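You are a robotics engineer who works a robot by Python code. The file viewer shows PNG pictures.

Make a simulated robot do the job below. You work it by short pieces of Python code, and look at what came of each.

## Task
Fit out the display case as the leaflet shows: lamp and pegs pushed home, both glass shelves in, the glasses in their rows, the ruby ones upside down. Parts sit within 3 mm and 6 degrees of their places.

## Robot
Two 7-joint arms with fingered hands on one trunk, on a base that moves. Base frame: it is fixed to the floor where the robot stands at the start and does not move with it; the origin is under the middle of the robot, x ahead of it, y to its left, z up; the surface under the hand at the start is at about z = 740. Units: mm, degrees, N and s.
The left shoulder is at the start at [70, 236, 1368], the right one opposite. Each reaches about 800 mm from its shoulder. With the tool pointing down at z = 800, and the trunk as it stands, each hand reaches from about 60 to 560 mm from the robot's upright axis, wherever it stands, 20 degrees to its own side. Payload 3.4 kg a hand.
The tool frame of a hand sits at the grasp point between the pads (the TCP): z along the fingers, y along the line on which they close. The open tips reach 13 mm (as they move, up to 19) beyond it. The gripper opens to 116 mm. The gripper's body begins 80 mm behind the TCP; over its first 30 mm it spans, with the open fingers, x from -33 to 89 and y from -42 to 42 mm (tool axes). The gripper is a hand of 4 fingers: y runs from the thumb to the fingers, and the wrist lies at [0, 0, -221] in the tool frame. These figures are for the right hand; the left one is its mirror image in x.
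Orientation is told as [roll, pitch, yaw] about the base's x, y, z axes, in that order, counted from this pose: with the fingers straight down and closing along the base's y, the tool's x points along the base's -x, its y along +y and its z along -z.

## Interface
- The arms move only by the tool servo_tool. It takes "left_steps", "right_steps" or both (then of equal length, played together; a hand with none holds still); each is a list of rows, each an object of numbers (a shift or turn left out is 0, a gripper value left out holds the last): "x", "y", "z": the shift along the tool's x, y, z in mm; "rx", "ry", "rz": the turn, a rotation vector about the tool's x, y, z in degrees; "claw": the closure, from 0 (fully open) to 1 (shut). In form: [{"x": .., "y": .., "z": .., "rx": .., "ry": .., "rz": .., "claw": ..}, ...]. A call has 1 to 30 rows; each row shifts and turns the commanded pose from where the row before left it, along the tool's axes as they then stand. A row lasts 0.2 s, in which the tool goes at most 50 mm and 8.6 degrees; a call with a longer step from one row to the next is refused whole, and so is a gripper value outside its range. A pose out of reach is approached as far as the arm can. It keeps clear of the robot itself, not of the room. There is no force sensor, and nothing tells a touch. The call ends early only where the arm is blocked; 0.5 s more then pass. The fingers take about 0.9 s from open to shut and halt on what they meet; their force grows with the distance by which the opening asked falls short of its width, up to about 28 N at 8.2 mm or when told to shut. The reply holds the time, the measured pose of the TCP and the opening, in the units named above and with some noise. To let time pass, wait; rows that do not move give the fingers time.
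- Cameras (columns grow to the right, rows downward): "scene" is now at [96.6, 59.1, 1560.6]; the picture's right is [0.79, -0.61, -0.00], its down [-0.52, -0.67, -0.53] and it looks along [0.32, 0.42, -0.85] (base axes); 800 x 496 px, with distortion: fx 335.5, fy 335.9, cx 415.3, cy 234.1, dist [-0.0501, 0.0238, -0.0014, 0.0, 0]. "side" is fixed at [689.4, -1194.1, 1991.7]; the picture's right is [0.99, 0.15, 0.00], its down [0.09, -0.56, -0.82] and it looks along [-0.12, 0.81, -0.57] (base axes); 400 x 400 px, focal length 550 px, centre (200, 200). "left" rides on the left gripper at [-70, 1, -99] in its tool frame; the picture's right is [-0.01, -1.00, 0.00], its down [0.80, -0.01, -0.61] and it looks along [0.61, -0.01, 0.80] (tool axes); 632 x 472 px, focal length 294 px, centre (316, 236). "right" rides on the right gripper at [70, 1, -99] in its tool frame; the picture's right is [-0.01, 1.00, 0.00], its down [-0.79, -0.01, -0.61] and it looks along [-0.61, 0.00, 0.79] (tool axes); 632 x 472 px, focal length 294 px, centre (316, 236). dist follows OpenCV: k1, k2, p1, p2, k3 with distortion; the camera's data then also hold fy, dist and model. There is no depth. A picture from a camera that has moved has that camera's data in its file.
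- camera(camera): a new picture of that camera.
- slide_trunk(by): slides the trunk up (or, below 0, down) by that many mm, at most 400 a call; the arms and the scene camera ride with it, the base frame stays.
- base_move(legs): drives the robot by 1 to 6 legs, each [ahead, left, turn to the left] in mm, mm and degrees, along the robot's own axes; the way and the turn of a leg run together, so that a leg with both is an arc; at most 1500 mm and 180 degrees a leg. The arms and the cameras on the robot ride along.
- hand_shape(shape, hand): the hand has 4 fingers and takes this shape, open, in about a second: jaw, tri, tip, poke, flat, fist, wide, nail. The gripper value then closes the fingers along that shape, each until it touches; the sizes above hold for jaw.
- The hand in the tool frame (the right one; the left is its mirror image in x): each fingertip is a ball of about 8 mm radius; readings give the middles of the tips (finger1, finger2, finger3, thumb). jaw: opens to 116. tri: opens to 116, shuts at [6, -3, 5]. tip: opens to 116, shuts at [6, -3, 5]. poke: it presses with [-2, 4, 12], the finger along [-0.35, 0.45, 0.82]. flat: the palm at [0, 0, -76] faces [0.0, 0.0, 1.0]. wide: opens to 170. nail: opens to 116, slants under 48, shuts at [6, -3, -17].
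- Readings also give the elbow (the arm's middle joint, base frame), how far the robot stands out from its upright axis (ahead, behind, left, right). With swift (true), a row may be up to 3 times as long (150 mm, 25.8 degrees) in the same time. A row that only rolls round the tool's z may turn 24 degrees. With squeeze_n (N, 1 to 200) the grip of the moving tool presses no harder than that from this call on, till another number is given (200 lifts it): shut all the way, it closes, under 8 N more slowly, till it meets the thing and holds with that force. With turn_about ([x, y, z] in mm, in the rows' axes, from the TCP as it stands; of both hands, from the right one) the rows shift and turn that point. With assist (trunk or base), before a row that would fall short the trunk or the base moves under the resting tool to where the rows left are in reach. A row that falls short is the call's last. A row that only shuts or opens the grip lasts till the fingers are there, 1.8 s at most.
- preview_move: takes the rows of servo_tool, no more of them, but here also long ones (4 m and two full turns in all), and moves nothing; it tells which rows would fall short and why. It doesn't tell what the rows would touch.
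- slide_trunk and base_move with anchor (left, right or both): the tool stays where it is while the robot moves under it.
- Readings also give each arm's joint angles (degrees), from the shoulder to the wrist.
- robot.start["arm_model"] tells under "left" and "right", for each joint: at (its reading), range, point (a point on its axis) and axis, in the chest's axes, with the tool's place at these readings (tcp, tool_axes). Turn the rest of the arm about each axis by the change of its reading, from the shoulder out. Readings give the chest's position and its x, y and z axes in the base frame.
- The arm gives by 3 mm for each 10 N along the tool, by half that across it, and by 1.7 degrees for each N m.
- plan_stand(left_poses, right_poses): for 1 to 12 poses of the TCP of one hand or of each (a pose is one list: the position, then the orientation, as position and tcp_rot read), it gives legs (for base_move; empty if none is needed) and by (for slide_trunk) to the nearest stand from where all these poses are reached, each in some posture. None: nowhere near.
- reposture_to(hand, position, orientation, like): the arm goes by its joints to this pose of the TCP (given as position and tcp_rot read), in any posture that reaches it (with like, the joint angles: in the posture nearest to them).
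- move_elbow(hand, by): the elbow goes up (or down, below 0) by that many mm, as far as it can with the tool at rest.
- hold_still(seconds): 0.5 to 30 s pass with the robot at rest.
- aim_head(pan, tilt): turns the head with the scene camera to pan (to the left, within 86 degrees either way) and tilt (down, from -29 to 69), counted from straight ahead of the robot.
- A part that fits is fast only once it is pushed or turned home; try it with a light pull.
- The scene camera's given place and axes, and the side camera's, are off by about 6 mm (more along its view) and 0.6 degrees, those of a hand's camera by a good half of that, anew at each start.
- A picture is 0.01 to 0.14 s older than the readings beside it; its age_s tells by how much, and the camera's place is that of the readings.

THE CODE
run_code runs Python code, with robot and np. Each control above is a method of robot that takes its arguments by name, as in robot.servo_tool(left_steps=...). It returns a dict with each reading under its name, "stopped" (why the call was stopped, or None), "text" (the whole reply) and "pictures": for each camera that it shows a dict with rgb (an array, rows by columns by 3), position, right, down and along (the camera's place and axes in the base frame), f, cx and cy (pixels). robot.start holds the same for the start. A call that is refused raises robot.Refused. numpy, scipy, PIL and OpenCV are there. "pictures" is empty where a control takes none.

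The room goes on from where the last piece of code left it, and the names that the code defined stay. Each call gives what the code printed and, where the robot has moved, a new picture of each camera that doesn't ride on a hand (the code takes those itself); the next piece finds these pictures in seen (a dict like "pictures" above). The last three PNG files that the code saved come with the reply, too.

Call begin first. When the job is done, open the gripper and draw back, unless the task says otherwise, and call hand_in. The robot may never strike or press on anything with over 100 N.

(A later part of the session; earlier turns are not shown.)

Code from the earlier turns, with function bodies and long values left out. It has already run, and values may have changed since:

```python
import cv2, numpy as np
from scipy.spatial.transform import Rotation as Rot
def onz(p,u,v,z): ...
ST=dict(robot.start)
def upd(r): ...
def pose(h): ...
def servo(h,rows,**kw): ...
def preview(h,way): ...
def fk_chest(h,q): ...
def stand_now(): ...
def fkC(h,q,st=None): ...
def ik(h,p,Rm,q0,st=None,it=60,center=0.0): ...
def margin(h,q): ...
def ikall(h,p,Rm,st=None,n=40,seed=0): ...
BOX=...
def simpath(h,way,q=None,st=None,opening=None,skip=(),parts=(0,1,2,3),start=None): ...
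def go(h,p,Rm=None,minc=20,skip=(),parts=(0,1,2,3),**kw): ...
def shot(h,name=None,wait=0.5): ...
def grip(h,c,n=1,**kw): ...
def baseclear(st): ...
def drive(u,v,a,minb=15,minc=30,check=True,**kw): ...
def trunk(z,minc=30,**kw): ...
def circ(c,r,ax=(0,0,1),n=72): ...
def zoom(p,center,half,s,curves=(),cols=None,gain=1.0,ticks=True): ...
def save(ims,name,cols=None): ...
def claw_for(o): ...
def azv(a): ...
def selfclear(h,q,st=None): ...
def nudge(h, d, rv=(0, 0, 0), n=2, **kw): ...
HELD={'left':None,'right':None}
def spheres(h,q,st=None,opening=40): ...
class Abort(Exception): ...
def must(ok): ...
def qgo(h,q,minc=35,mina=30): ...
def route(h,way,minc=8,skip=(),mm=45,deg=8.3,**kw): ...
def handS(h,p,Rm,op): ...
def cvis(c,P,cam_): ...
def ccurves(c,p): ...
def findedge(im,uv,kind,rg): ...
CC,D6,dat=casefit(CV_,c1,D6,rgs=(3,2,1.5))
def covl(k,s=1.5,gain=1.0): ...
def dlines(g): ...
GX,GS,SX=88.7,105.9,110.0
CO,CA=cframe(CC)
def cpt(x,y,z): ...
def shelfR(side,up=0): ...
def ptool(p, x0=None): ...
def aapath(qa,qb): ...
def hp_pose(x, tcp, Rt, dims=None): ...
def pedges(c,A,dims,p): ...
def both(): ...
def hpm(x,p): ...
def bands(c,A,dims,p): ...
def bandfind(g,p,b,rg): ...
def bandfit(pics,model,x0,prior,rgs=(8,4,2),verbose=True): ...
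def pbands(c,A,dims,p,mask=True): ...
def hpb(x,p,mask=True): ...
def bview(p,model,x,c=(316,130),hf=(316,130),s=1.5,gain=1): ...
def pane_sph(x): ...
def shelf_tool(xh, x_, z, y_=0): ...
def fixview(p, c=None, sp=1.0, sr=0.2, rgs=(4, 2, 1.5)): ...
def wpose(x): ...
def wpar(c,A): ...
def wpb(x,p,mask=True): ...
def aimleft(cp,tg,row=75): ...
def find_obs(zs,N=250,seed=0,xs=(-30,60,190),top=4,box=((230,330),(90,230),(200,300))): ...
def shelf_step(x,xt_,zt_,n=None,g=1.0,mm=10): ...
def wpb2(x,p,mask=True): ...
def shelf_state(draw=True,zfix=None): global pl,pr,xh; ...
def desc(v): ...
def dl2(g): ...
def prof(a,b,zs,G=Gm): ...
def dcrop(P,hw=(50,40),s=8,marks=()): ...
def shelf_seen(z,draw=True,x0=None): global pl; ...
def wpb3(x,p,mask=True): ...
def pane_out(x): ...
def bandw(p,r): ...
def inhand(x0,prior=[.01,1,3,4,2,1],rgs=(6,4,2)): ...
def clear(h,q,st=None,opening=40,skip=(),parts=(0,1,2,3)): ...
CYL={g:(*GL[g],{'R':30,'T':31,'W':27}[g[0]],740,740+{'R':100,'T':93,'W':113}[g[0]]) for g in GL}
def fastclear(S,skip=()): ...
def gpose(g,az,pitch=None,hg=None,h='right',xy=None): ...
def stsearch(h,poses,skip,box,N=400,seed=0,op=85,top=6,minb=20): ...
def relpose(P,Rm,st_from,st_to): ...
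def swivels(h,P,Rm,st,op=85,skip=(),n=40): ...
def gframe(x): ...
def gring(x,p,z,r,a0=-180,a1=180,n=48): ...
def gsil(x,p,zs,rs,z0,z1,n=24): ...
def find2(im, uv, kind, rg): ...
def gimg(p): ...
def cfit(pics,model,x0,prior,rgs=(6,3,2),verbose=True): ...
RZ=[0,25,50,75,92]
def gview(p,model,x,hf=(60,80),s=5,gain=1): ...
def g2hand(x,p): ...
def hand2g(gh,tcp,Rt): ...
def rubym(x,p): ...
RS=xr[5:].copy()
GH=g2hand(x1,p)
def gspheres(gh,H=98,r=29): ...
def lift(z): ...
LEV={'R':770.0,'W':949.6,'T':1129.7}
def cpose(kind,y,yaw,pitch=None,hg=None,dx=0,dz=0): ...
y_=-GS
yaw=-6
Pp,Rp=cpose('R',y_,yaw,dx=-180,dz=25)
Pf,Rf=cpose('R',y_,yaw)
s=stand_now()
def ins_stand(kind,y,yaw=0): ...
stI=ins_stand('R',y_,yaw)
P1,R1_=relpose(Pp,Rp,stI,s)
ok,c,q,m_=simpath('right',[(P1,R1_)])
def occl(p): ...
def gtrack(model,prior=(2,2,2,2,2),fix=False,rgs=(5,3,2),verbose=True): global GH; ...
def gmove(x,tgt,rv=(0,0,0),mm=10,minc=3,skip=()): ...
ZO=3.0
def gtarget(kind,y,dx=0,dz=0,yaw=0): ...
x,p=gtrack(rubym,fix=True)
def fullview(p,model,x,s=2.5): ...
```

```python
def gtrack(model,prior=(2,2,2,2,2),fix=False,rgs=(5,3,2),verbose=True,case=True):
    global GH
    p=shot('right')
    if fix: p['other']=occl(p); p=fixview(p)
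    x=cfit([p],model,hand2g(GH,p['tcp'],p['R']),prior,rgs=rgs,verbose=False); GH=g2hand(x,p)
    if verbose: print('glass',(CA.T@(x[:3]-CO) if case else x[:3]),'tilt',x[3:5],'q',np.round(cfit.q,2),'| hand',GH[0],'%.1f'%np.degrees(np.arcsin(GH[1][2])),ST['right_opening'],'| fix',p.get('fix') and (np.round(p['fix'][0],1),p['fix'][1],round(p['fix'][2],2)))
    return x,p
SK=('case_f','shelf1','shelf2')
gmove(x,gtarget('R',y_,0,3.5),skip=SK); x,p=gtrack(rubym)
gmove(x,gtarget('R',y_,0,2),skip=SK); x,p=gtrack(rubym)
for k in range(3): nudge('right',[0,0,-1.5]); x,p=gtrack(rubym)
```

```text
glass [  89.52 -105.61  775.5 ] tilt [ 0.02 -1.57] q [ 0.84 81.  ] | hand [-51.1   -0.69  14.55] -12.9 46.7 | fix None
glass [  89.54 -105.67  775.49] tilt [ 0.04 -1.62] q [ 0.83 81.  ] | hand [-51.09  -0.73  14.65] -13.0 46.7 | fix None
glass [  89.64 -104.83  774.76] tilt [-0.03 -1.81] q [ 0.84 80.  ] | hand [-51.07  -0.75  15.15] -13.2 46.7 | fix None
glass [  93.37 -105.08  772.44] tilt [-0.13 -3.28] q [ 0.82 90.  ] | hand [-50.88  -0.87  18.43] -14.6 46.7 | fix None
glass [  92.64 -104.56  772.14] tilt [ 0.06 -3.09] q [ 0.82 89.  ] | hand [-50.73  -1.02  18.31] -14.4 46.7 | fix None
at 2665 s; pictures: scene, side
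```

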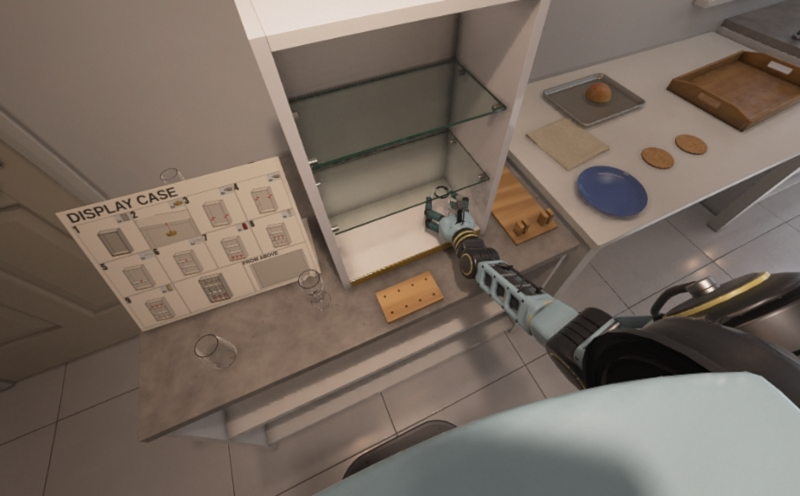

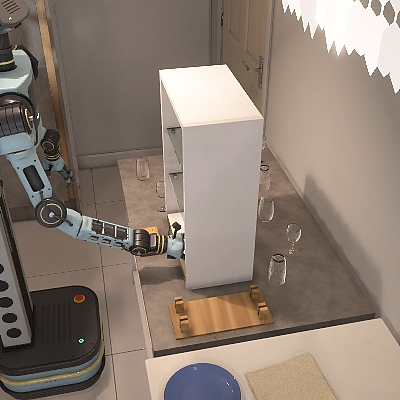

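```python
save([gview(p,rubym,x,(130,170),3.5),zoom(p,np.r_[x[:2],x[2]+50],(130,170),3.5,ticks=False)],'a.png',2); print(p['tcp'])
```

```text
[529.05  -9.55 825.49]
at 2665 s; pictures: a.png
```

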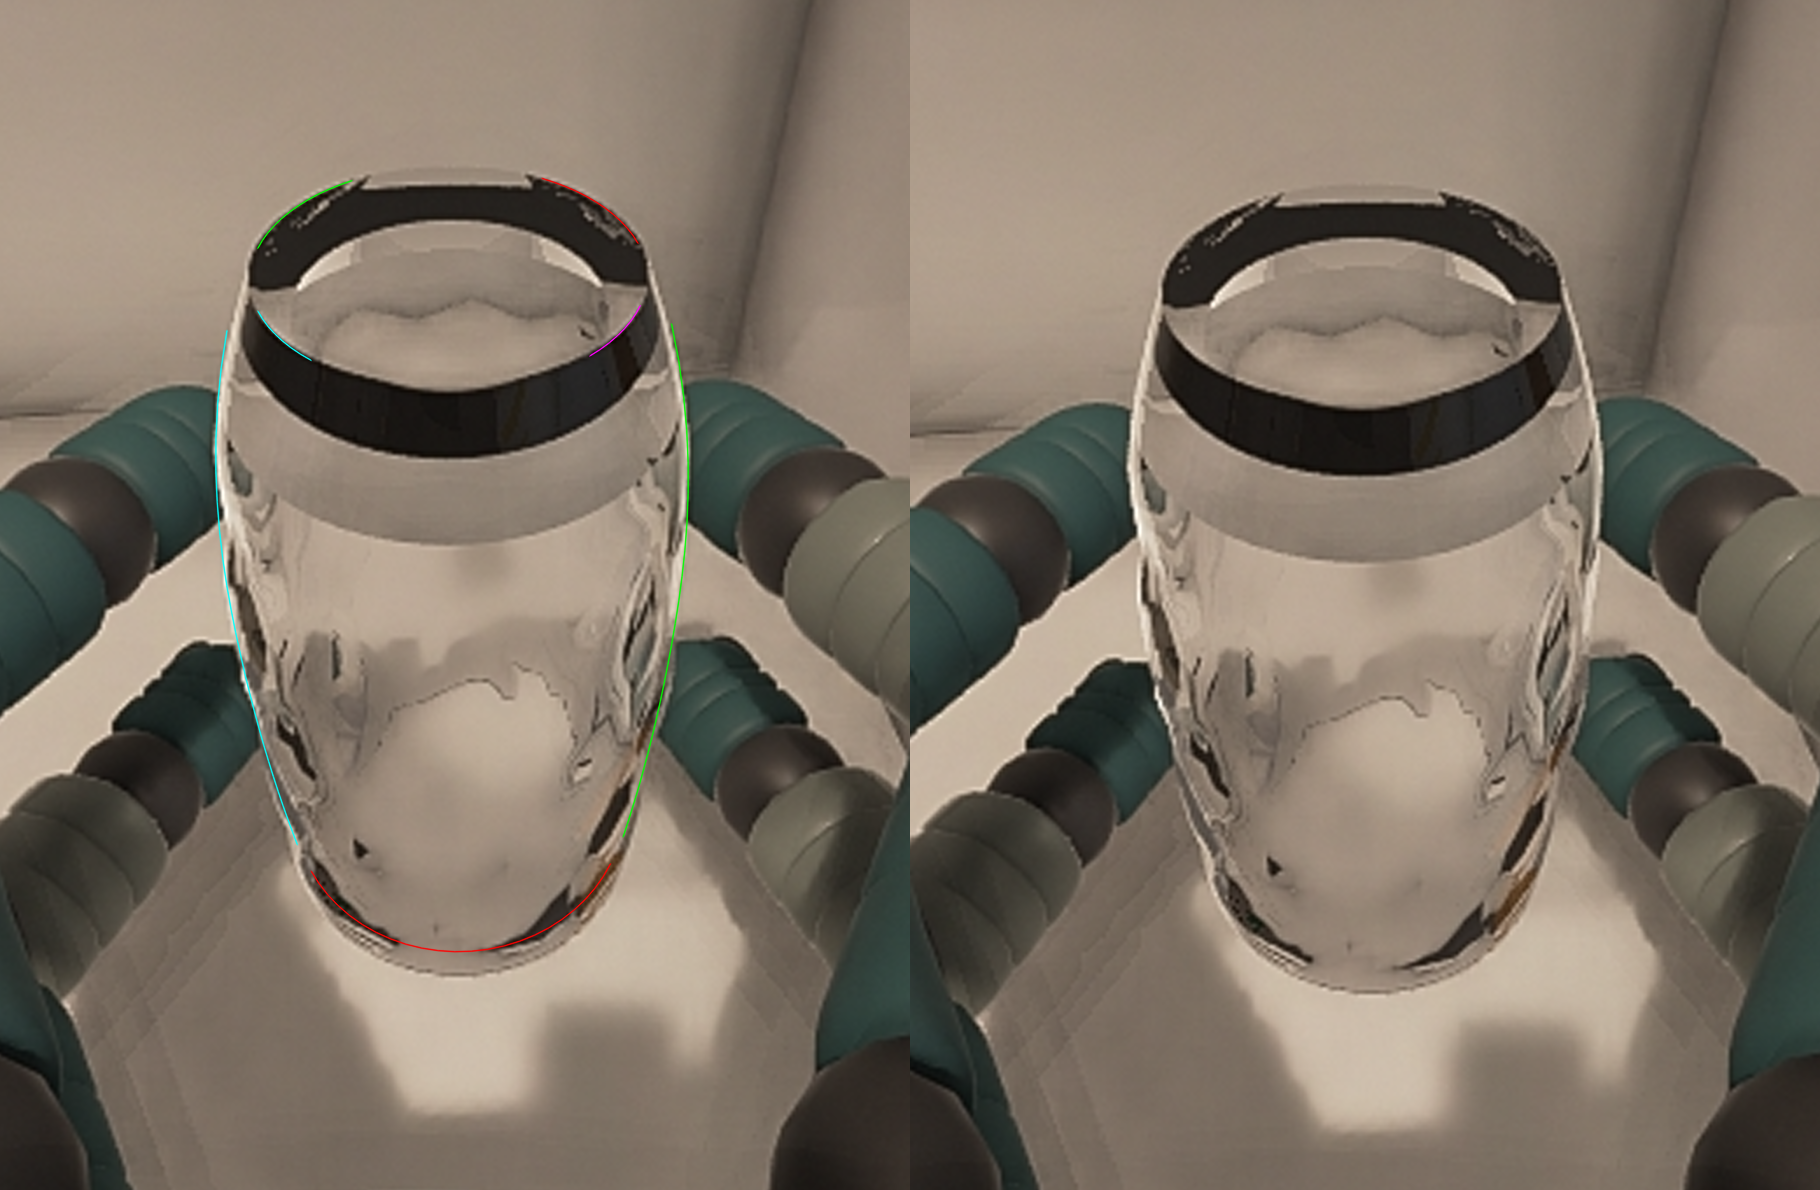

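```python
def rubym(x,p):
    s=x[5:] if len(x)>5 else RS; H,rt=s[:2]; rs=s[2:7]; T=lambda n:np.ones(n,bool)
    L=[(gring(x,p,H,rt,a,b,12),'+',T(12),1) for a,b in((100,148),(212,260))]+[(gring(x,p,H,rt,a,b,8),'-',T(8),0.6) for a,b in((-68,-40),(40,68))]+[(gring(x,p,0.3,rs[0]-0.3,-22,22,20),'r',T(20),1)]
    return L+[(P,'o',m,0.5) for P,m in gsil(x,p,RZ,rs,4,90)]
GH=(np.array([-51.1,-0.7,14.6]),np.array([0.9745,0.01,-0.224]))
x,p=gtrack(rubym,rgs=(3,2))
gmove(x,gtarget('R',y_,0,-0.5),skip=SK); x,p=gtrack(rubym,rgs=(3,2)); print(p['tcp'])
for k in range(2): nudge('right',[0,0,-1.5]); x,p=gtrack(rubym,rgs=(3,2)); print(p['tcp'])
```

```text
glass [  89.63 -104.47  772.4 ] tilt [ 0.12 -1.72] q [ 0.9 77. ] | hand [-50.87  -0.89  15.43] -13.1 46.7 | fix None
glass [  89.64 -105.62  772.56] tilt [ 0.45 -2.13] q [ 0.88 77.  ] | hand [-50.74  -1.35  15.77] -13.4 46.7 | fix None
[528.5  -11.24 825.41]
glass [  89.71 -105.71  772.58] tilt [ 0.44 -2.23] q [ 0.91 78.  ] | hand [-50.71  -1.3   15.81] -13.4 46.7 | fix None
[528.48 -11.28 825.41]
glass [  90.27 -105.7   772.21] tilt [ 0.28 -1.77] q [ 0.88 77.  ] | hand [-50.55  -1.18  15.32] -12.9 47.1 | fix None
[529.4  -11.1  824.78]
at 2669 s; pictures: scene, side
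```

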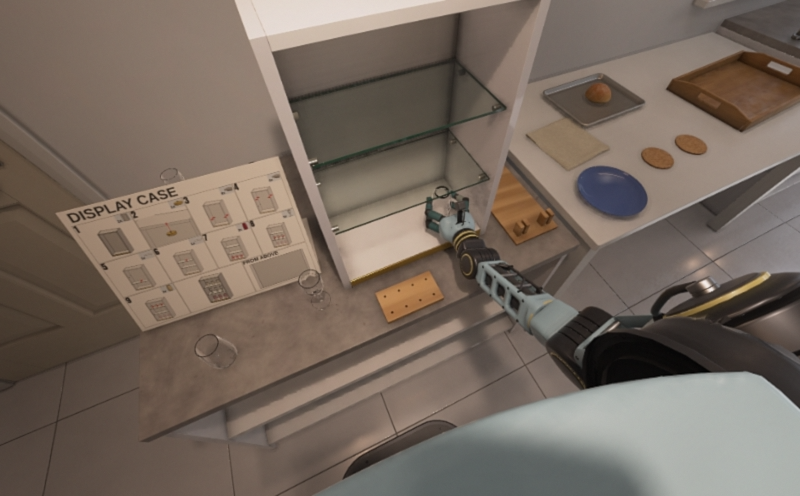

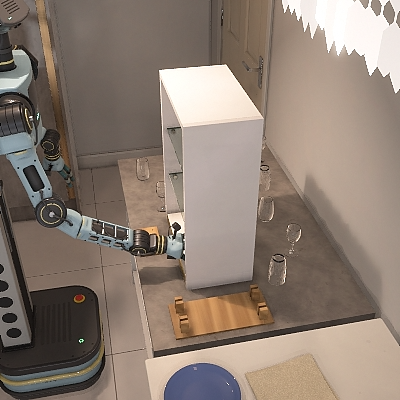

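```python
def release(to=68):
    o=ST['right_opening']
    servo('right',[{'claw':claw_for(o+3)},{'claw':claw_for(o+6)},{'claw':claw_for(o+10)},{'claw':claw_for(to)},{},{}]); HELD['right']=None; return ST['right_opening']
def gstand(model,x0,zs,fix=True,rgs=(5,3,2),verbose=True,h='right',tilt=.01):
    p=shot(h)
    if fix: p['other']=occl(p); p=fixview(p)
    x=cfit([p],model,np.r_[x0[:2],zs,0,0],[3,3,1,tilt,tilt],rgs=rgs,verbose=False)
    if verbose: print('stands',CA.T@(x[:3]-CO),'q',np.round(cfit.q,2),'| fix',p.get('fix') and (np.round(p['fix'][0],2),p['fix'][1],round(p['fix'][2],2)),'cam',np.round(p['position']))
    return x,p
nudge('right',[0,0,1.5]); print(release(68))
CYL['Ra']=(*x[:2],29,770,868)
x1,p1=gstand(rubym,x,772,fix=False)
nudge('right',-azv(CC[2]+yaw)*50+[0,0,3],n=6); nudge('right',-azv(CC[2]+yaw)*80+[0,0,8],n=6); grip('right',claw_for(100),3)
x2,p2=gstand(rubym,x1,772)
nudge('right',[-50,60,10],n=6); x3,p3=gstand(rubym,x1,772)
save([gview(p1,rubym,x1,(130,170),2.5),fullview(p3,rubym,x3,2)],'a.png',2)
```

```text
66.0
stands [  88.9  -105.6   772.09] q [ 0.91 80.  ] | fix None cam [443.  -6. 916.]
stands [  89.46 -105.85  771.18] q [ 0.91 74.  ] | fix (array([-0.57, -0.43, -0.04, -0.02, -0.01, -0.02]), 145, 0.23) cam [314.   7. 926.]
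stands [  86.62 -105.34  771.67] q [ 0.91 95.  ] | fix (array([-0.01,  0.2 , -0.28,  0.01,  0.06,  0.05]), 204, 0.24) cam [263.  66. 939.]
at 2680 s; pictures: scene, side
```

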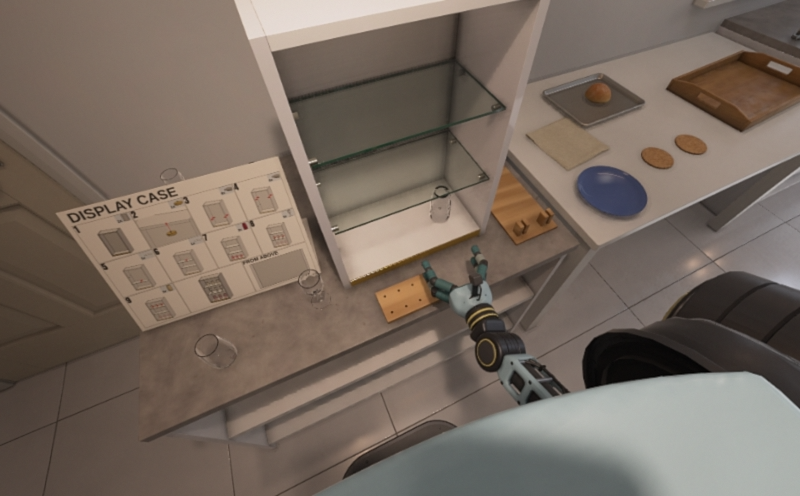

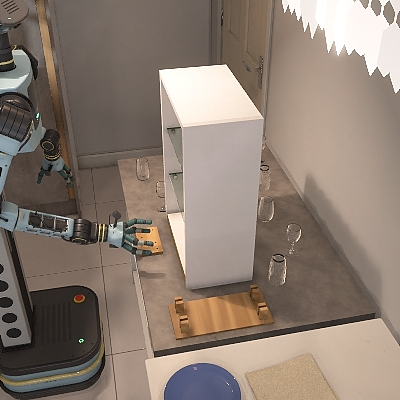

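```python
CYL['Ra']=(*cpt(88.9,-105.6,0)[:2],29,770,868); PLACED={'Ra':(88.9,-105.6)}
def allsw(h,P,Rm,st,op=85,skip=(),n=25):
    o=[]
    for q in ikall(h,P,Rm,st,n=n):
        S=spheres(h,q,st,op); o.append((fastclear(S[S[:,4]<2][:-1],skip),round(margin(h,q)),np.round(q),np.round(fkC(h,q,st)[2][3])))
    return sorted(o,key=lambda k:k[3][2])
for az in(85,90):
  for st in((10,-400,84,1050),(20,-420,86,1070),(5,-380,78,1050)):
    P,Rm=gpose('R2',az,pitch=10); o=allsw('right',P,Rm,st); o2=allsw('right',P-azv(az)*70+[0,0,40],Rm,st); print(az,st,baseclear(st),fastclear(handS('right',P,Rm,80),('R2','counter')))
    for k in o[:2]+o[-1:]+o2[:1]: print('   ',k)
```

```text
85 (10, -400, 84, 1050) (10, 'table/trunk') (15.5, 'posts2', -1)
    ((0.3, 'plate', 0), 46, array([-12.,  38.,  65.,  61., 105., -69.,   5.]), array([ 436., -405.,  851.]))
    ((2.3, 'posts2', 1), 14, array([  33.,   33.,  101.,   61.,   40., -101.,   -5.]), array([ 435., -261.,  867.]))
    ((39.1, 'posts2', 1), 18, array([-48., 102., -41.,  61., -90., -77., -53.]), array([ 527., -342., 1058.]))
    ((-11.4, 'plate', 0), 31, array([-11.,  33.,  83.,  70.,  94., -84.,  13.]), array([ 421., -409.,  840.]))
85 (20, -420, 86, 1070) (0, 'table/trunk') (15.5, 'posts2', -1)
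    ((17.3, 'plate', 0), 50, array([-14.,  37.,  63.,  60., 109., -65.,   2.]), array([ 441., -417.,  868.]))
    ((6.7, 'posts2', 1), 16, array([ 32.,  32., 104.,  60.,  41., -99.,  -7.]), array([ 435., -269.,  881.]))
    ((41.1, 'posts2', 1), 1, array([128.,  82., 146.,  60.,  88.,  74., 125.]), array([ 536., -354., 1064.]))
    ((2.5, 'plate', 0), 34, array([-13.,  31.,  82.,  70.,  95., -81.,  10.]), array([ 421., -423.,  854.]))
85 (5, -380, 78, 1050) (13, 'table/trunk') (15.5, 'posts2', -1)
    ((8.7, 'plate', 0), 35, array([  8.,  33.,  69.,  60.,  83., -80.,   6.]), array([ 427., -358.,  839.]))
    ((3.9, 'plate', 0), 48, array([ -8.,  40.,  55.,  60., 108., -67.,   5.]), array([ 438., -412.,  855.]))
    ((40.8, 'posts2', 1), 29, array([ -37.,   97.,  -32.,   60., -110.,  -66.,  -51.]), array([ 525., -388., 1048.]))
    ((3.1, 'posts1', 0), 2, array([  15.,   32.,   87.,   69., -112.,   99., -170.]), array([ 427., -340.,  839.]))
90 (10, -400, 84, 1050) (10, 'table/trunk') (17.8, 'posts2', -1)
    ((17.3, 'plate', 0), 40, array([-10.,  43.,  63.,  52., 107., -75.,   1.]), array([ 454., -394.,  867.]))
    ((7.5, 'posts2', 1), 12, array([  33.,   38.,  102.,   52.,   39., -103.,   -8.]), array([ 454., -275.,  881.]))
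    ((46.3, 'posts2', 1), 15, array([ -51.,   95.,  -29.,   52., -104.,  -76.,  -47.]), array([ 528., -358., 1038.]))
    ((8.6, 'plate', 0), 25, array([ -9.,  40.,  83.,  59.,  93., -90.,   8.]), array([ 445., -401.,  859.]))
90 (20, -420, 86, 1070) (0, 'table/trunk') (17.8, 'posts2', -1)
    ((27.3, 'table', 1), 42, array([-10.,  41.,  63.,  51., 108., -73.,  -2.]), array([ 458., -401.,  881.]))
    ((11.8, 'posts2', 1), 14, array([  31.,   37.,  104.,   51.,   39., -101.,  -10.]), array([ 455., -284.,  893.]))
    ((48.4, 'posts2', 1), 30, array([  43.,   90., -117.,   51., -110.,  -72.,  -48.]), array([ 535., -377., 1042.]))
    ((19.9, 'plate', 0), 28, array([-10.,  37.,  82.,  60.,  95., -87.,   6.]), array([ 445., -412.,  871.]))
90 (5, -380, 78, 1050) (13, 'table/trunk') (17.8, 'posts2', -1)
    ((14.6, 'posts2', 1), 31, array([  9.,  39.,  67.,  51.,  85., -84.,   1.]), array([ 448., -358.,  857.]))
    ((19.2, 'plate', 0), 41, array([ -4.,  44.,  54.,  51., 108., -74.,   0.]), array([ 455., -398.,  869.]))
    ((46.8, 'posts2', 1), 36, array([  51.,   89., -111.,   51., -127.,  -67.,  -42.]), array([ 522., -399., 1022.]))
    ((18.7, 'plate', 0), 32, array([-12.,  43.,  68.,  59., 106., -83.,   7.]), array([ 447., -431.,  870.]))
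at 2680 s; pictures: none, as the robot has not moved
```

```python
for st in((-2,-400,72,1030),(0,-440,75,1040),(-8,-360,66,1020)):
    P,Rm=gpose('R2',88,pitch=10); print(st,baseclear(st))
    for k in allsw('right',P,Rm,st,n=40):
        if k[3][2]>930 and k[1]>25: print('   ',k,simpath('right',[(P-azv(88)*70+[0,0,35],Rm)],q=k[2],st=st,start=(P,Rm),parts=(0,1),opening=80)[1:])
```

```text
(-2, -400, 72, 1030) (21, 'table/trunk')
    ((42.4, 'table', 1), 27, array([ 48.,  84., -89.,  54.,  37.,  55., 145.]), array([ 514., -450.,  993.])) ((30.9, 'table', 1), array([ 45.66,  97.49, -91.07,  63.42,  39.46,  59.9 , 143.77]), 27.790011841981595)
(0, -440, 75, 1040) (18, 'table/trunk')
    ((41.9, 'table', 1), 27, array([ 37.,  82., -77.,  50.,  36.,  53., 145.]), array([ 516., -458.,  990.])) ((30.9, 'table', 1), array([ 31.24,  96.17, -80.44,  62.32,  45.91,  59.05, 140.79]), 28.537175180443228)
    ((42.7, 'table', 1), 28, array([ 49.,  82., -92.,  50.,  40.,  54., 144.]), array([ 518., -454.,  995.])) ((30.9, 'table', 1), array([ 46.86,  96.09, -93.4 ,  62.32,  42.58,  58.  , 142.05]), 29.126847317546293)
    ((43.3, 'table', 1), 28, array([  60.,   82., -106.,   50., -136.,  -55.,  -38.]), array([ 519., -450., 1000.])) ((30.9, 'table', 1), array([  61.41,   96.36, -105.41,   62.36, -140.65,  -57.05,  -36.68]), 23.345264744304387)
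(-8, -360, 66, 1020) (28, 'table/trunk')
at 2680 s; pictures: none, as the robot has not moved
```

```python
def sweep(h,P,Rm,q0,st,n=40,step=5):
    q0,ok=ik(h,P,Rm,q0,st); out=[q0] if ok else []
    if not ok: return out
    for sg in(1,-1):
        q=q0.copy(); last=None
        for k in range(n):
            pc,Rc,pts,axs=fk_chest(h,q); J=np.vstack([np.cross(axs,pc-pts).T,200*axs.T]); nv=np.linalg.svd(J)[2][-1]
            nv=nv*(sg*np.sign(nv[2]) if last is None else np.sign(nv@last)); last=nv
            q,ok=ik(h,P,Rm,q+nv*step*1.6,st)
            if not ok or margin(h,q)<4: break
            out.append(q) if sg>0 else out.insert(0,q)
    return out
def showsw(h,P,Rm,q0,st,op=80,skip=(),every=4):
    o=sweep(h,P,Rm,np.array(q0,float),st)
    for q in o[::every]:
        S=spheres(h,q,st,op); print('   ',np.round(q),round(margin(h,q)),fastclear(S[S[:,4]<2][:-1],skip),np.round(fkC(h,q,st)[2][3]))
    return o
for st in((-2,-400,72,1040),(-8,-380,64,1020)):
    P,Rm=gpose('R2',88,pitch=10); print(st); o=showsw('right',P,Rm,[-8,50,30,52,130,-65,0],st)
```

```text
(-2, -400, 72, 1040)
    [ -6.  64.   7.  52. 158. -53. -12.] 6 (32.0, 'table', 1) [ 486. -467.  921.]
    [ -1.  55.  22.  51. 133. -58.  -3.] 31 (27.7, 'table', 1) [ 471. -454.  890.]
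    [  7.  46.  36.  51. 110. -66.   3.] 49 (13.6, 'plate', 0) [ 456. -428.  865.]
    [ 17.  38.  51.  51.  87. -76.   4.] 39 (3.0, 'plate', 0) [ 444. -390.  851.]
    [ 29.  32.  67.  51.  64. -86.   2.] 29 (11.8, 'posts2', 1) [ 439. -347.  854.]
    [ 41.  29.  83.  51.  42. -94.  -4.] 21 (9.8, 'posts2', 1) [ 441. -310.  873.]
    [ 54.  29.  98.  52.  19. -99. -13.] 16 (14.3, 'posts2', 1) [ 450. -283.  904.]
    [  66.   32.  113.   52.   -4. -101.  -23.] 14 (22.6, 'posts2', 1) [ 463. -272.  940.]
    [ 77.  37. 128.  52. -28. -98. -32.] 17 (28.1, 'posts2', 1) [ 480. -278.  977.]
    [ 87.  45. 143.  52. -51. -92. -40.] 4 (34.0, 'posts2', 1) [ 496. -299. 1009.]
(-8, -380, 64, 1020)
    [ 18.  65. -18.  49. 158. -53.  -9.] 6 (30.6, 'table', 1) [ 484. -469.  911.]
    [ 16.  57.   2.  49. 136. -57.  -2.] 28 (26.8, 'table', 1) [ 472. -459.  884.]
    [ 19.  47.  19.  49. 113. -65.   4.] 47 (8.2, 'plate', 0) [ 458. -437.  859.]
    [ 25.  38.  36.  49.  90. -74.   6.] 41 (-6.1, 'plate', 0) [ 447. -402.  844.]
    [ 34.  30.  53.  49.  68. -83.   4.] 32 (9.9, 'plate', 0) [ 440. -363.  845.]
    [ 45.  25.  70.  49.  45. -91.  -1.] 24 (9.5, 'posts2', 1) [ 439. -326.  860.]
    [ 56.  23.  87.  49.  23. -97.  -9.] 18 (12.2, 'posts2', 1) [ 444. -299.  888.]
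    [ 68.  24. 104.  49.  -0. -99. -18.] 16 (19.7, 'posts2', 1) [ 455. -286.  923.]
    [ 78.  28. 121.  49. -23. -97. -28.] 18 (25.8, 'posts2', 1) [ 469. -288.  959.]
    [ 88.  35. 137.  49. -46. -91. -36.] 10 (31.4, 'posts2', 1) [ 484. -305.  991.]
at 2680 s; pictures: none, as the robot has not moved
```

```python
stB=(-3,-415,73,1040)
P,Rm=gpose('R2',88,pitch=10); print(baseclear(stB)); o=showsw('right',P,Rm,[37,82,-77,50,36,53,145],stB,every=3)
print('pre'); o=showsw('right',P-azv(88)*70+[0,0,35],Rm,[37,82,-77,50,36,53,145],stB,every=3)
```

```text
(21, 'table/trunk')
    [  84.   79. -139.   50.   54.   60.  140.] 8 (44.2, 'posts2', 1) [ 517. -430. 1011.]
    [  71.   81. -120.   50.   47.   58.  142.] 27 (44.0, 'table', 1) [ 516. -438. 1004.]
    [  57.   82. -101.   50.   41.   56.  143.] 29 (43.1, 'table', 1) [ 514. -444.  998.]
    [ 42.  82. -83.  50.  36.  55. 145.] 27 (42.3, 'table', 1) [ 513. -449.  992.]
    [ 28.  81. -65.  50.  31.  54. 147.] 25 (41.3, 'table', 1) [ 511. -454.  986.]
    [ 15.  80. -46.  50.  23.  53. 150.] 22 (40.1, 'table', 1) [ 509. -459.  978.]
    [  4.  77. -28.  50.  14.  52. 154.] 18 (38.4, 'table', 1) [ 505. -465.  966.]
    [ -2.  72. -12.  50.  -1.  51. 160.] 12 (35.9, 'table', 1) [ 498. -469.  949.]
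    [ -4.  66.   2.  50. -18.  52. 166.] 6 (32.9, 'table', 1) [ 489. -470.  927.]
pre
    [ 114.  102. -143.   61.   17.   55.  153.] 4 (69.0, 'cloth', 1) [ 496. -521. 1003.]
    [  96.   98. -133.   61.   28.   57.  148.] 14 (71.4, 'cloth', 1) [ 501. -513. 1018.]
    [  78.   97. -119.   61.   34.   58.  146.] 26 (72.8, 'cloth', 1) [ 504. -506. 1027.]
    [  60.   96. -104.   61.   38.   59.  144.] 28 (73.6, 'cloth', 1) [ 506. -501. 1033.]
    [ 42.  96. -89.  61.  42.  60. 143.] 29 (74.6, 'cloth', 1) [ 508. -496. 1038.]
    [ 24.  96. -74.  61.  46.  61. 141.] 31 (75.3, 'cloth', 1) [ 509. -491. 1043.]
    [  5.  97. -59.  61.  50.  63. 140.] 32 (76.3, 'cloth', 1) [ 511. -484. 1049.]
    [-13.  99. -46.  61.  56.  65. 138.] 34 (77.5, 'cloth', 1) [ 513. -474. 1055.]
    [-32. 103. -36.  61.  65.  69. 135.] 34 (79.3, 'cloth', 1) [ 515. -455. 1065.]
    [-48. 109. -33.  61.  79.  76. 133.] 18 (81.4, 'cloth', 1) [ 517. -425. 1073.]
    [-61. 117. -35.  61.  95.  85. 132.] 5 (82.8, 'cloth', 1) [ 515. -387. 1072.]
at 2680 s; pictures: none, as the robot has not moved
```

```python
P,Rm=gpose('R2',88,pitch=10); qpre,ok=ik('right',P-azv(88)*70+[0,0,35],Rm,np.array([55,96,-100,61,39,59,144.]),stB); print(np.round(qpre),ok)
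must(drive(-430,300,0)); grip('right',claw_for(80))
must(qgo('right',qpre)); print(pose('right')[0],ST['right_elbow'])
must(drive(-430,-440,0)); trunk(1220); upd(robot.aim_head(pan=-65,tilt=35))
must(drive(-430,-440,73)); print(pose('right')[0],np.round(ST['right_joint angles']))
```

```text
[  55.   96. -100.   61.   39.   59.  144.] True
base [-434.31  299.01    0.  ]
  q [ 11.  50. -51.  79.  38.  38. 101.] f 0.5
  q [ 39.  96. -86.  62.  42.  60. 143.] f 1
[   6.24 -351.99 1078.9 ] [-260.7, -331.2, 1288.3]
base [-432.83 -414.46    0.  ]
chest 1224.1
base [-430.83 -441.45   73.8 ]
[ 317.84 -197.26 1008.2 ] [ 37.  95. -86.  62.  43.  60. 142.]
at 2700 s; pictures: scene, side
```

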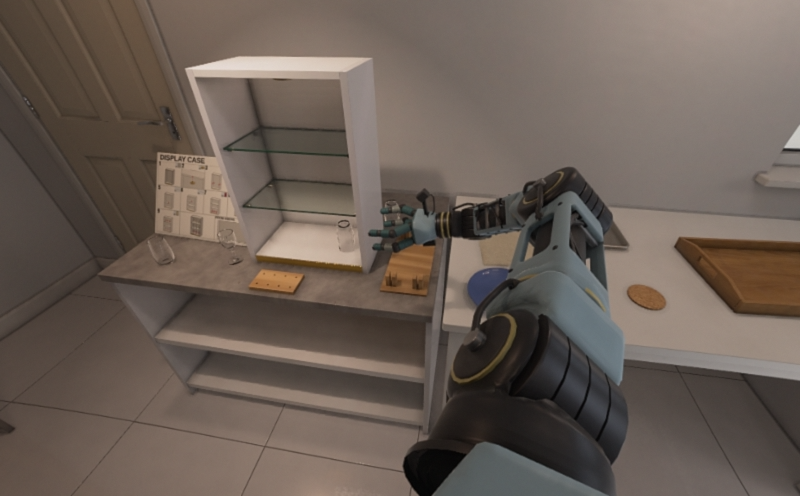

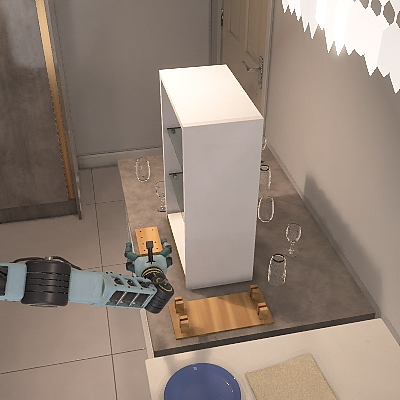

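```python
must(drive(-70,-445,73.8)); print(pose('right')[0]); must(drive(-4,-418,73,minb=12)); print(pose('right')[0])
trunk(1120); pA=shot('right'); xg=cfit([pA],rubym,[*CYL['R2'][:2],742,0,0],[8,8,.5,.01,.01],rgs=(12,6,3,2))
save([zoom(pA,(316,200),(316,200),2.5,[c[0] for c in rubym(xg,pA)]+[circ((*CYL['W3'][:2],850),22)])],'a.png')
```

```text
base [ -55.76 -445.95   73.7 ]
[ 687.35 -203.17 1008.3 ]
base [  -6.82 -417.32   73.4 ]
[ 740.58 -182.61 1009.4 ]
chest 1120.6
cfit [ 741.41 -118.19  741.99   -0.     -0.  ] n [[12, 12, 8, 7, 9, 24, 24]] med 0.16 inl 0.95
at 2707 s; pictures: scene, side, a.png
```

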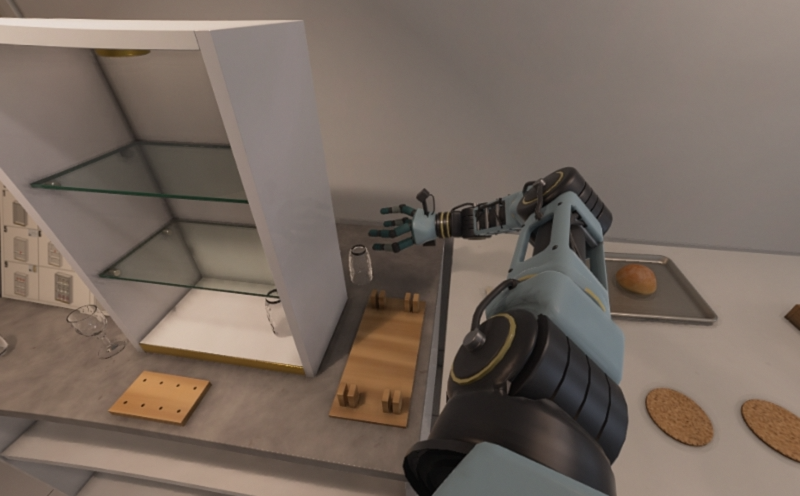

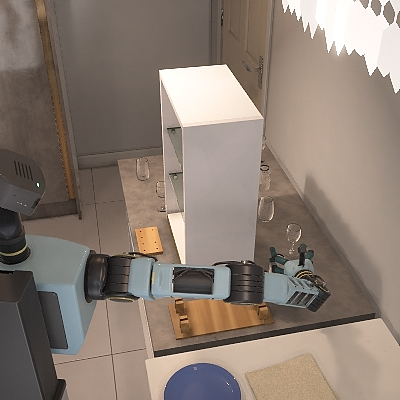

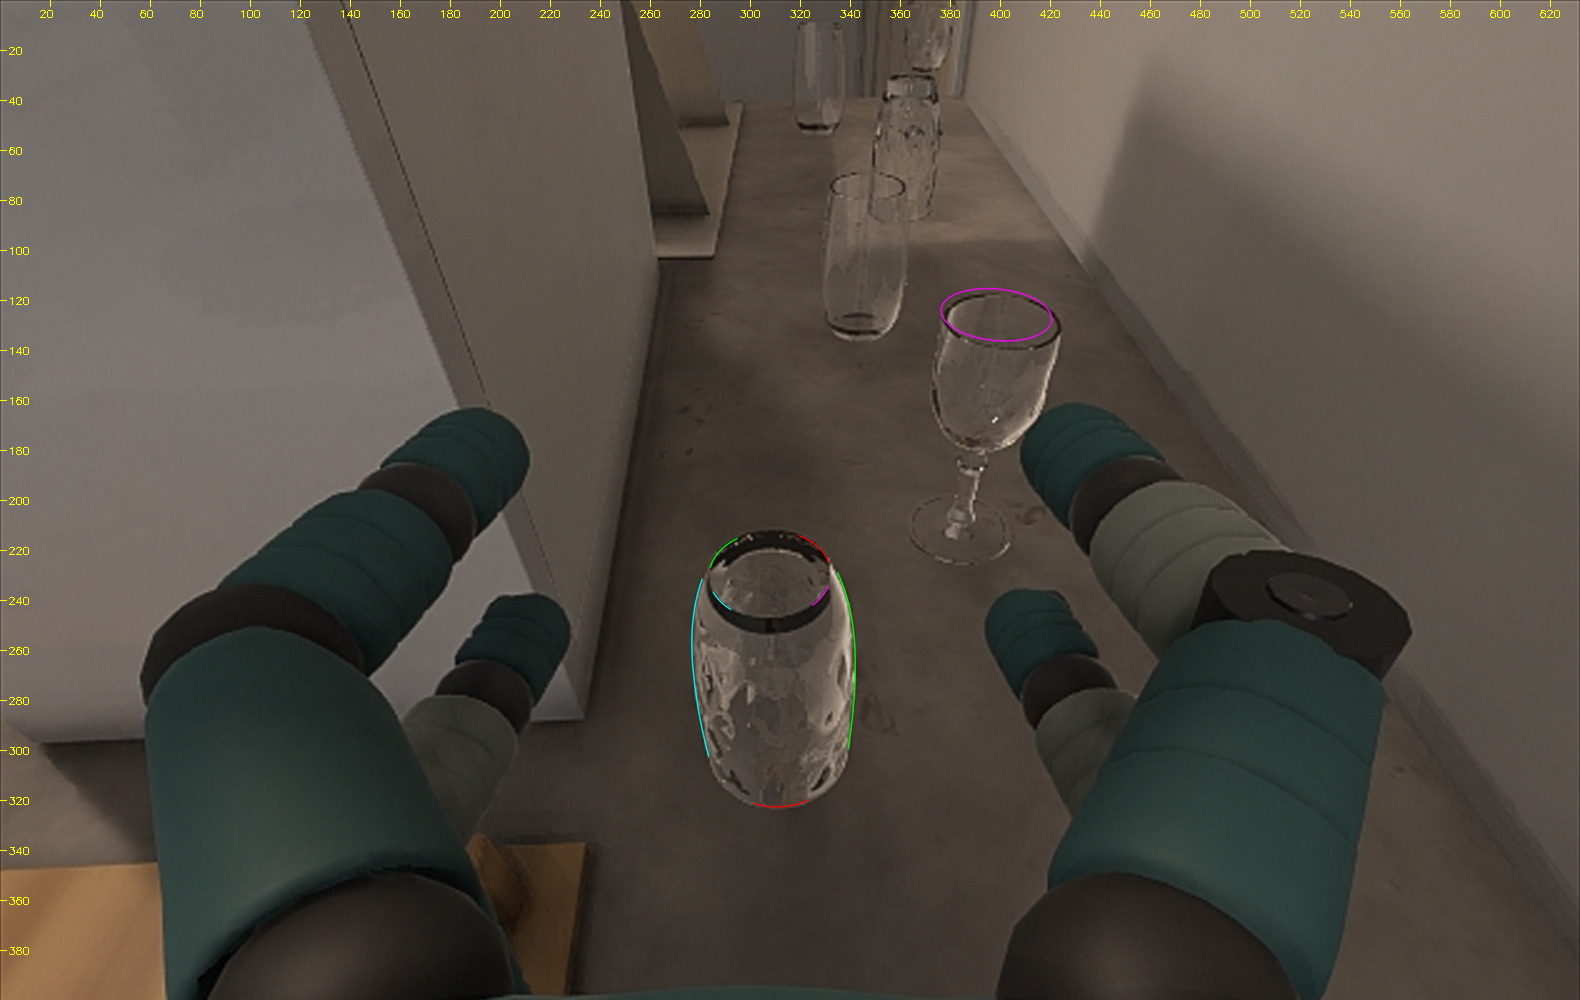

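```python
CYL['R2']=(*xg[:2],28.5,740,839)
for nm,uv,z in(('post top',(193,334),790),('board corner',(235,337),752),('case corner',(233,287),740),('leaf base',(286,102),744),('leaf base',(297,41),744),('leaf rib',(283,85),744),('W3 rim',(400,128),850),('W3 foot',(384,211),741),('T3 rim',(347,74),830),('T3 base',(343,128),742),('R1 top',(364,34),838),('T2 base',(326,50),742)): print(nm,np.round(onz(pA,*uv,z)))
for az in(80,88,95,100,105):
    print(az,[fastclear(handS('right',*gpose('R2',az,pitch=10),op),('R2','counter')) for op in(72,80)],fastclear(handS('right',gpose('R2',az,pitch=10)[0]-azv(az)*50+[0,0,25],gpose('R2',az,pitch=10)[1],72),('R2','counter')))
```

```text
post top [ 655. -174.  790.]
board corner [ 676. -161.  752.]
case corner [ 663. -102.  740.]
leaf base [704. 325. 744.]
leaf base [723. 744. 744.]
leaf rib [695. 412. 744.]
W3 rim [837.   6. 850.]
W3 foot [837.   2. 741.]
T3 rim [808. 215. 830.]
T3 base [807. 216. 742.]
R1 top [861. 400. 838.]
T2 base [804. 658. 742.]
80 [(3.1, 'posts2', -1), (1.8, 'posts2', -1)] (5.5, 'posts2', -1)
88 [(7.5, 'posts2', -1), (6.4, 'posts2', -1)] (12.6, 'posts2', -1)
95 [(14.1, 'posts2', -1), (13.1, 'posts2', -1)] (22.9, 'posts2', -1)
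100 [(19.3, 'posts2', -1), (18.4, 'posts2', -1)] (31.4, 'posts2', -1)
105 [(21.7, 'table', -1), (21.7, 'table', -1)] (40.6, 'posts2', -1)
at 2707 s; pictures: none, as the robot has not moved
```

```python
BOX['posts2']=((620,-292,736),(659,-168,790)); BOX['leafbase']=((520,320,736),(725,765,750)); BOX['leafrib']=((600,400,736),(708,690,860))
CYL['W3']=(837,4,27,740,853); CYL['T3']=(808,215,31,740,833); CYL['R1']=(861,402,29,740,839); CYL['T2']=(806,655,31,740,833)
az=96; P,Rm=gpose('R2',az,pitch=10); Ppre=P-azv(az)*60+[0,0,30]; s=stand_now()
way=[(Ppre+[0,0,s[3]-1035],Rm)]; ok,c,q,m_=simpath('right',way); print(ok,c,np.round(q),m_)
print(simpath('right',[(P,Rm)],q=q,st=(*s[:3],1035),start=(Ppre,Rm),skip=('R2','counter')))
must(route('right',way,mm=15,deg=3)); print(np.round(ST['right_joint angles']),ST['right_elbow'])
trunk(1035,minc=15); pB=shot('right'); xg=cfit([pB],rubym,xg,[4,4,.5,.01,.01],rgs=(6,3,2)); print(pose('right')[0])
P,Rm=gpose('R2',az,pitch=10,xy=xg[:2]); print(simpath('right',[(P,Rm)],skip=('R2','counter')),preview('right',[(P,Rm)])[:30])
save([zoom(pB,(316,200),(316,200),2.5,[c[0] for c in rubym(xg,pB)])],'a.png')
```

```text
True (62.8, 'R2', 3) [ 37.  87. -82.  42.  32.  73. 151.] 21.08851301214287
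(True, (18.9, 'posts2', 3), array([ 42.28,  75.85, -80.47,  34.58,  26.15,  69.28, 152.46]), 19.54158985639819)
[ 38.  87. -82.  44.  31.  73. 151.] [641.2, -256.7, 1089.6]
chest 1034.1
cfit [ 741.41 -119.16  741.61   -0.      0.  ] n [[12, 12, 3, 4, 10, 24, 24]] med 0.25 inl 0.91
[ 746.6  -182.55  824.  ]
(True, (18.9, 'posts2', 3), array([ 43.93,  76.25, -83.42,  35.  ,  27.66,  69.4 , 152.04]), 19.959759090897364) every row is in reach
right fi
at 2711 s; pictures: scene, side, a.png
```

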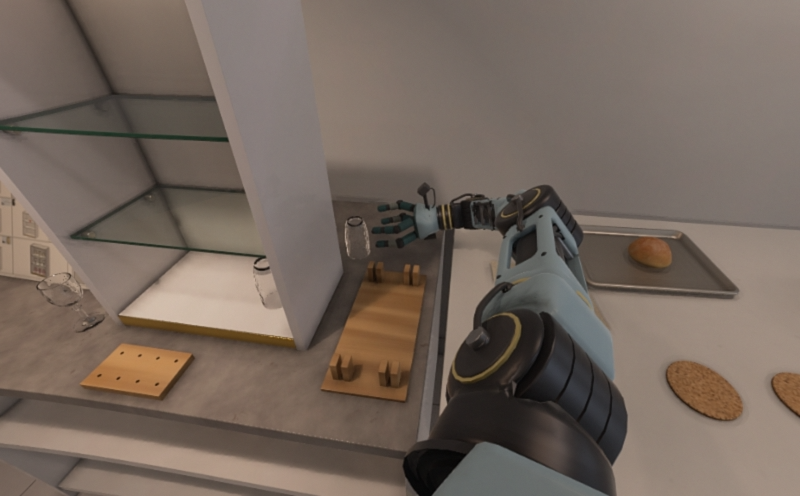

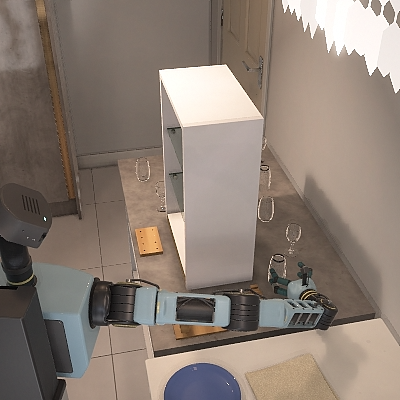

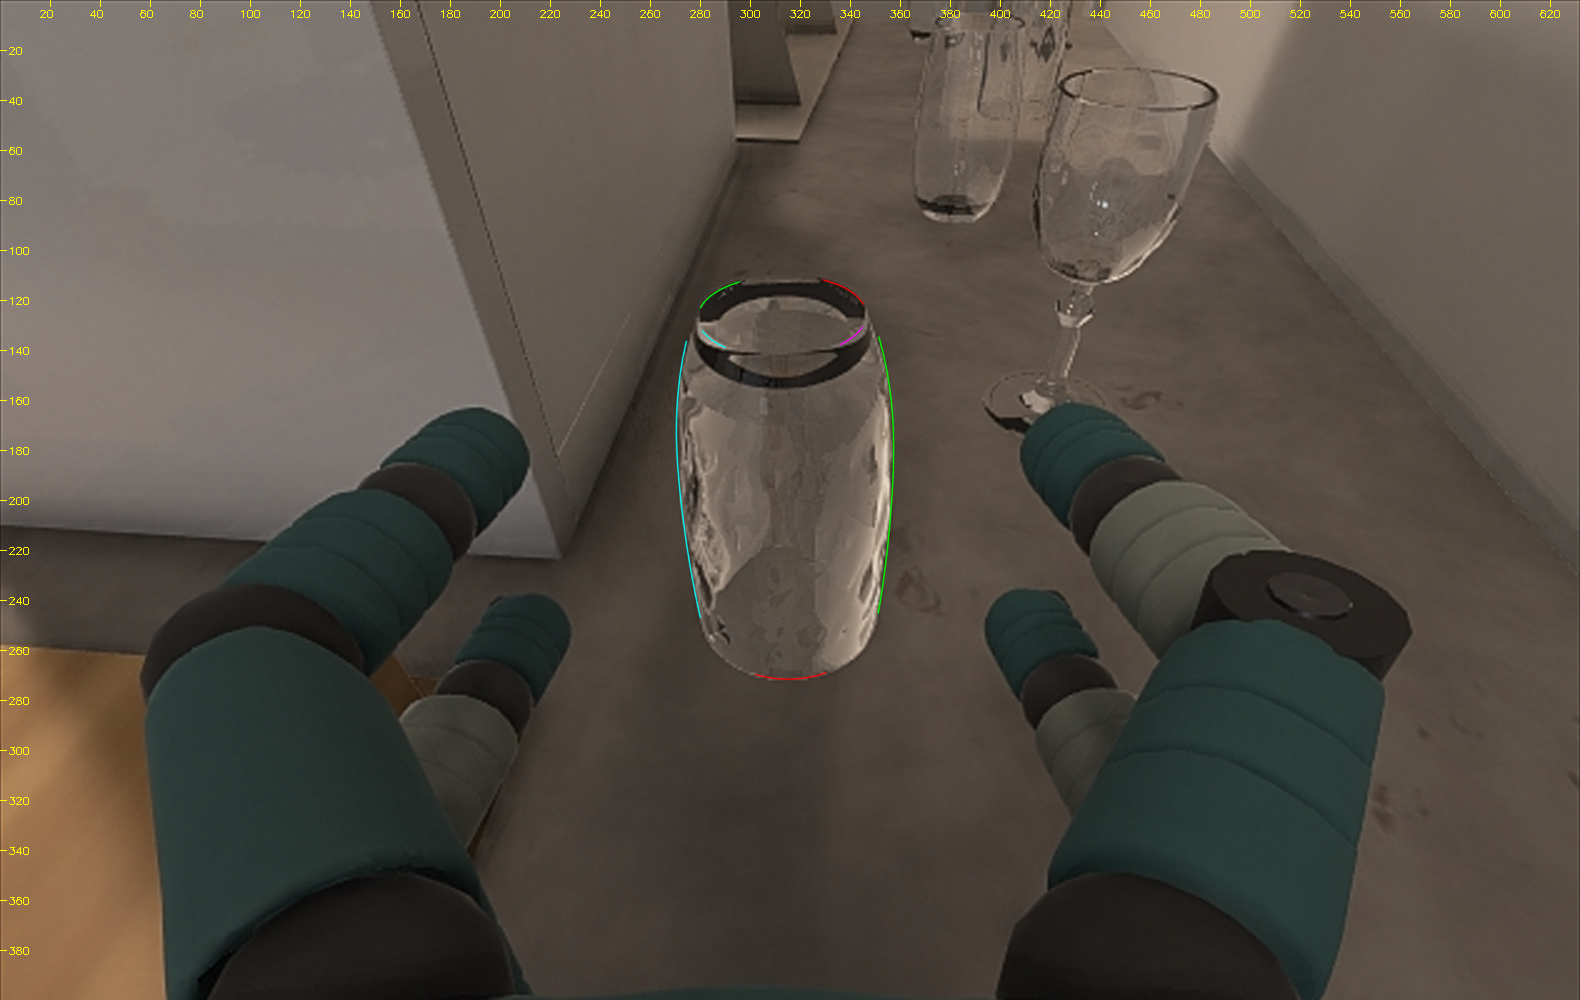

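```python
def pick(g,model,xg,az,pitch,hg,openc,sq=7,H=98,r=29,zin=4.7,minc=6):
    global GH
    P,Rm=gpose(g,az,pitch=pitch,hg=hg,xy=xg[:2]); must(go('right',P,Rm,minc=minc,skip=('counter',g),mm=8))
    for k in range(3):
        p=shot('right'); xg=cfit([p],model,xg,[3,3,1,.01,.01],rgs=(5,3,2),verbose=False); e=p['R'].T@(np.r_[xg[:2],740+hg]-p['tcp'])-[0,0,zin]; print('glass',xg[:3],'q',np.round(cfit.q,2),'err in tool',e)
        if cfit.q[0]<0.6 or np.abs(e).max()>7: save([gview(p,model,xg,(130,170),3.5)],'a.png'); raise Abort()
        if abs(e[1])<0.9 and abs(e[2])<1.3 and abs(e[0])<1.6: break
        if k<2: nudge('right',p['R']@e)
    grip('right',claw_for(openc),2,squeeze_n=sq); grip('right',1,3,squeeze_n=sq); print(ST['right_opening'],ST['right_fingertips'])
    GH=g2hand(xg,p); x1,p1=gtrack(model,case=False); z1=x1[2]
    nudge('right',[0,0,10],n=4); x2,p2=gtrack(model,case=False)
    save([gview(p,model,xg,(110,170),3),gview(p1,model,x1,(110,170),3),gview(p2,model,x2,(110,170),3)],'a.png',3)
    HELD['right']=gspheres(GH,H,r); CYL.pop(g); return x2
x=pick('R2',rubym,xg,96,10,52,64)
```

```text
right at [ 741.83 -122.71  792.9 ] err [ 0.04 -0.86 -0.12] [0.08 0.2  0.18] open 81.5
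glass [ 741.03 -118.75  741.44] q [ 0.81 85.  ] err in tool [-1.16 -1.54  0.11]
glass [ 741.81 -118.35  742.39] q [ 0.84 85.  ] err in tool [-0.11 -0.57  0.02]
46.4 [[19.1, 30.6, 5.7], [-19.2, 31.6, 3.9], [-18.9, -33.4, 4.9], [19.2, -30.3, 4.2]]
glass [ 742.3  -118.9   742.87] tilt [1.07 0.24] q [ 0.76 83.  ] | hand [-48.6   -0.37  12.94] -11.3 46.4 | fix None
glass [ 740.26 -119.29  750.7 ] tilt [1.39 0.27] q [ 0.73 81.  ] | hand [-48.73  -0.32  13.49] -11.6 46.5 | fix None
at 2722 s; pictures: scene, side, a.png
```

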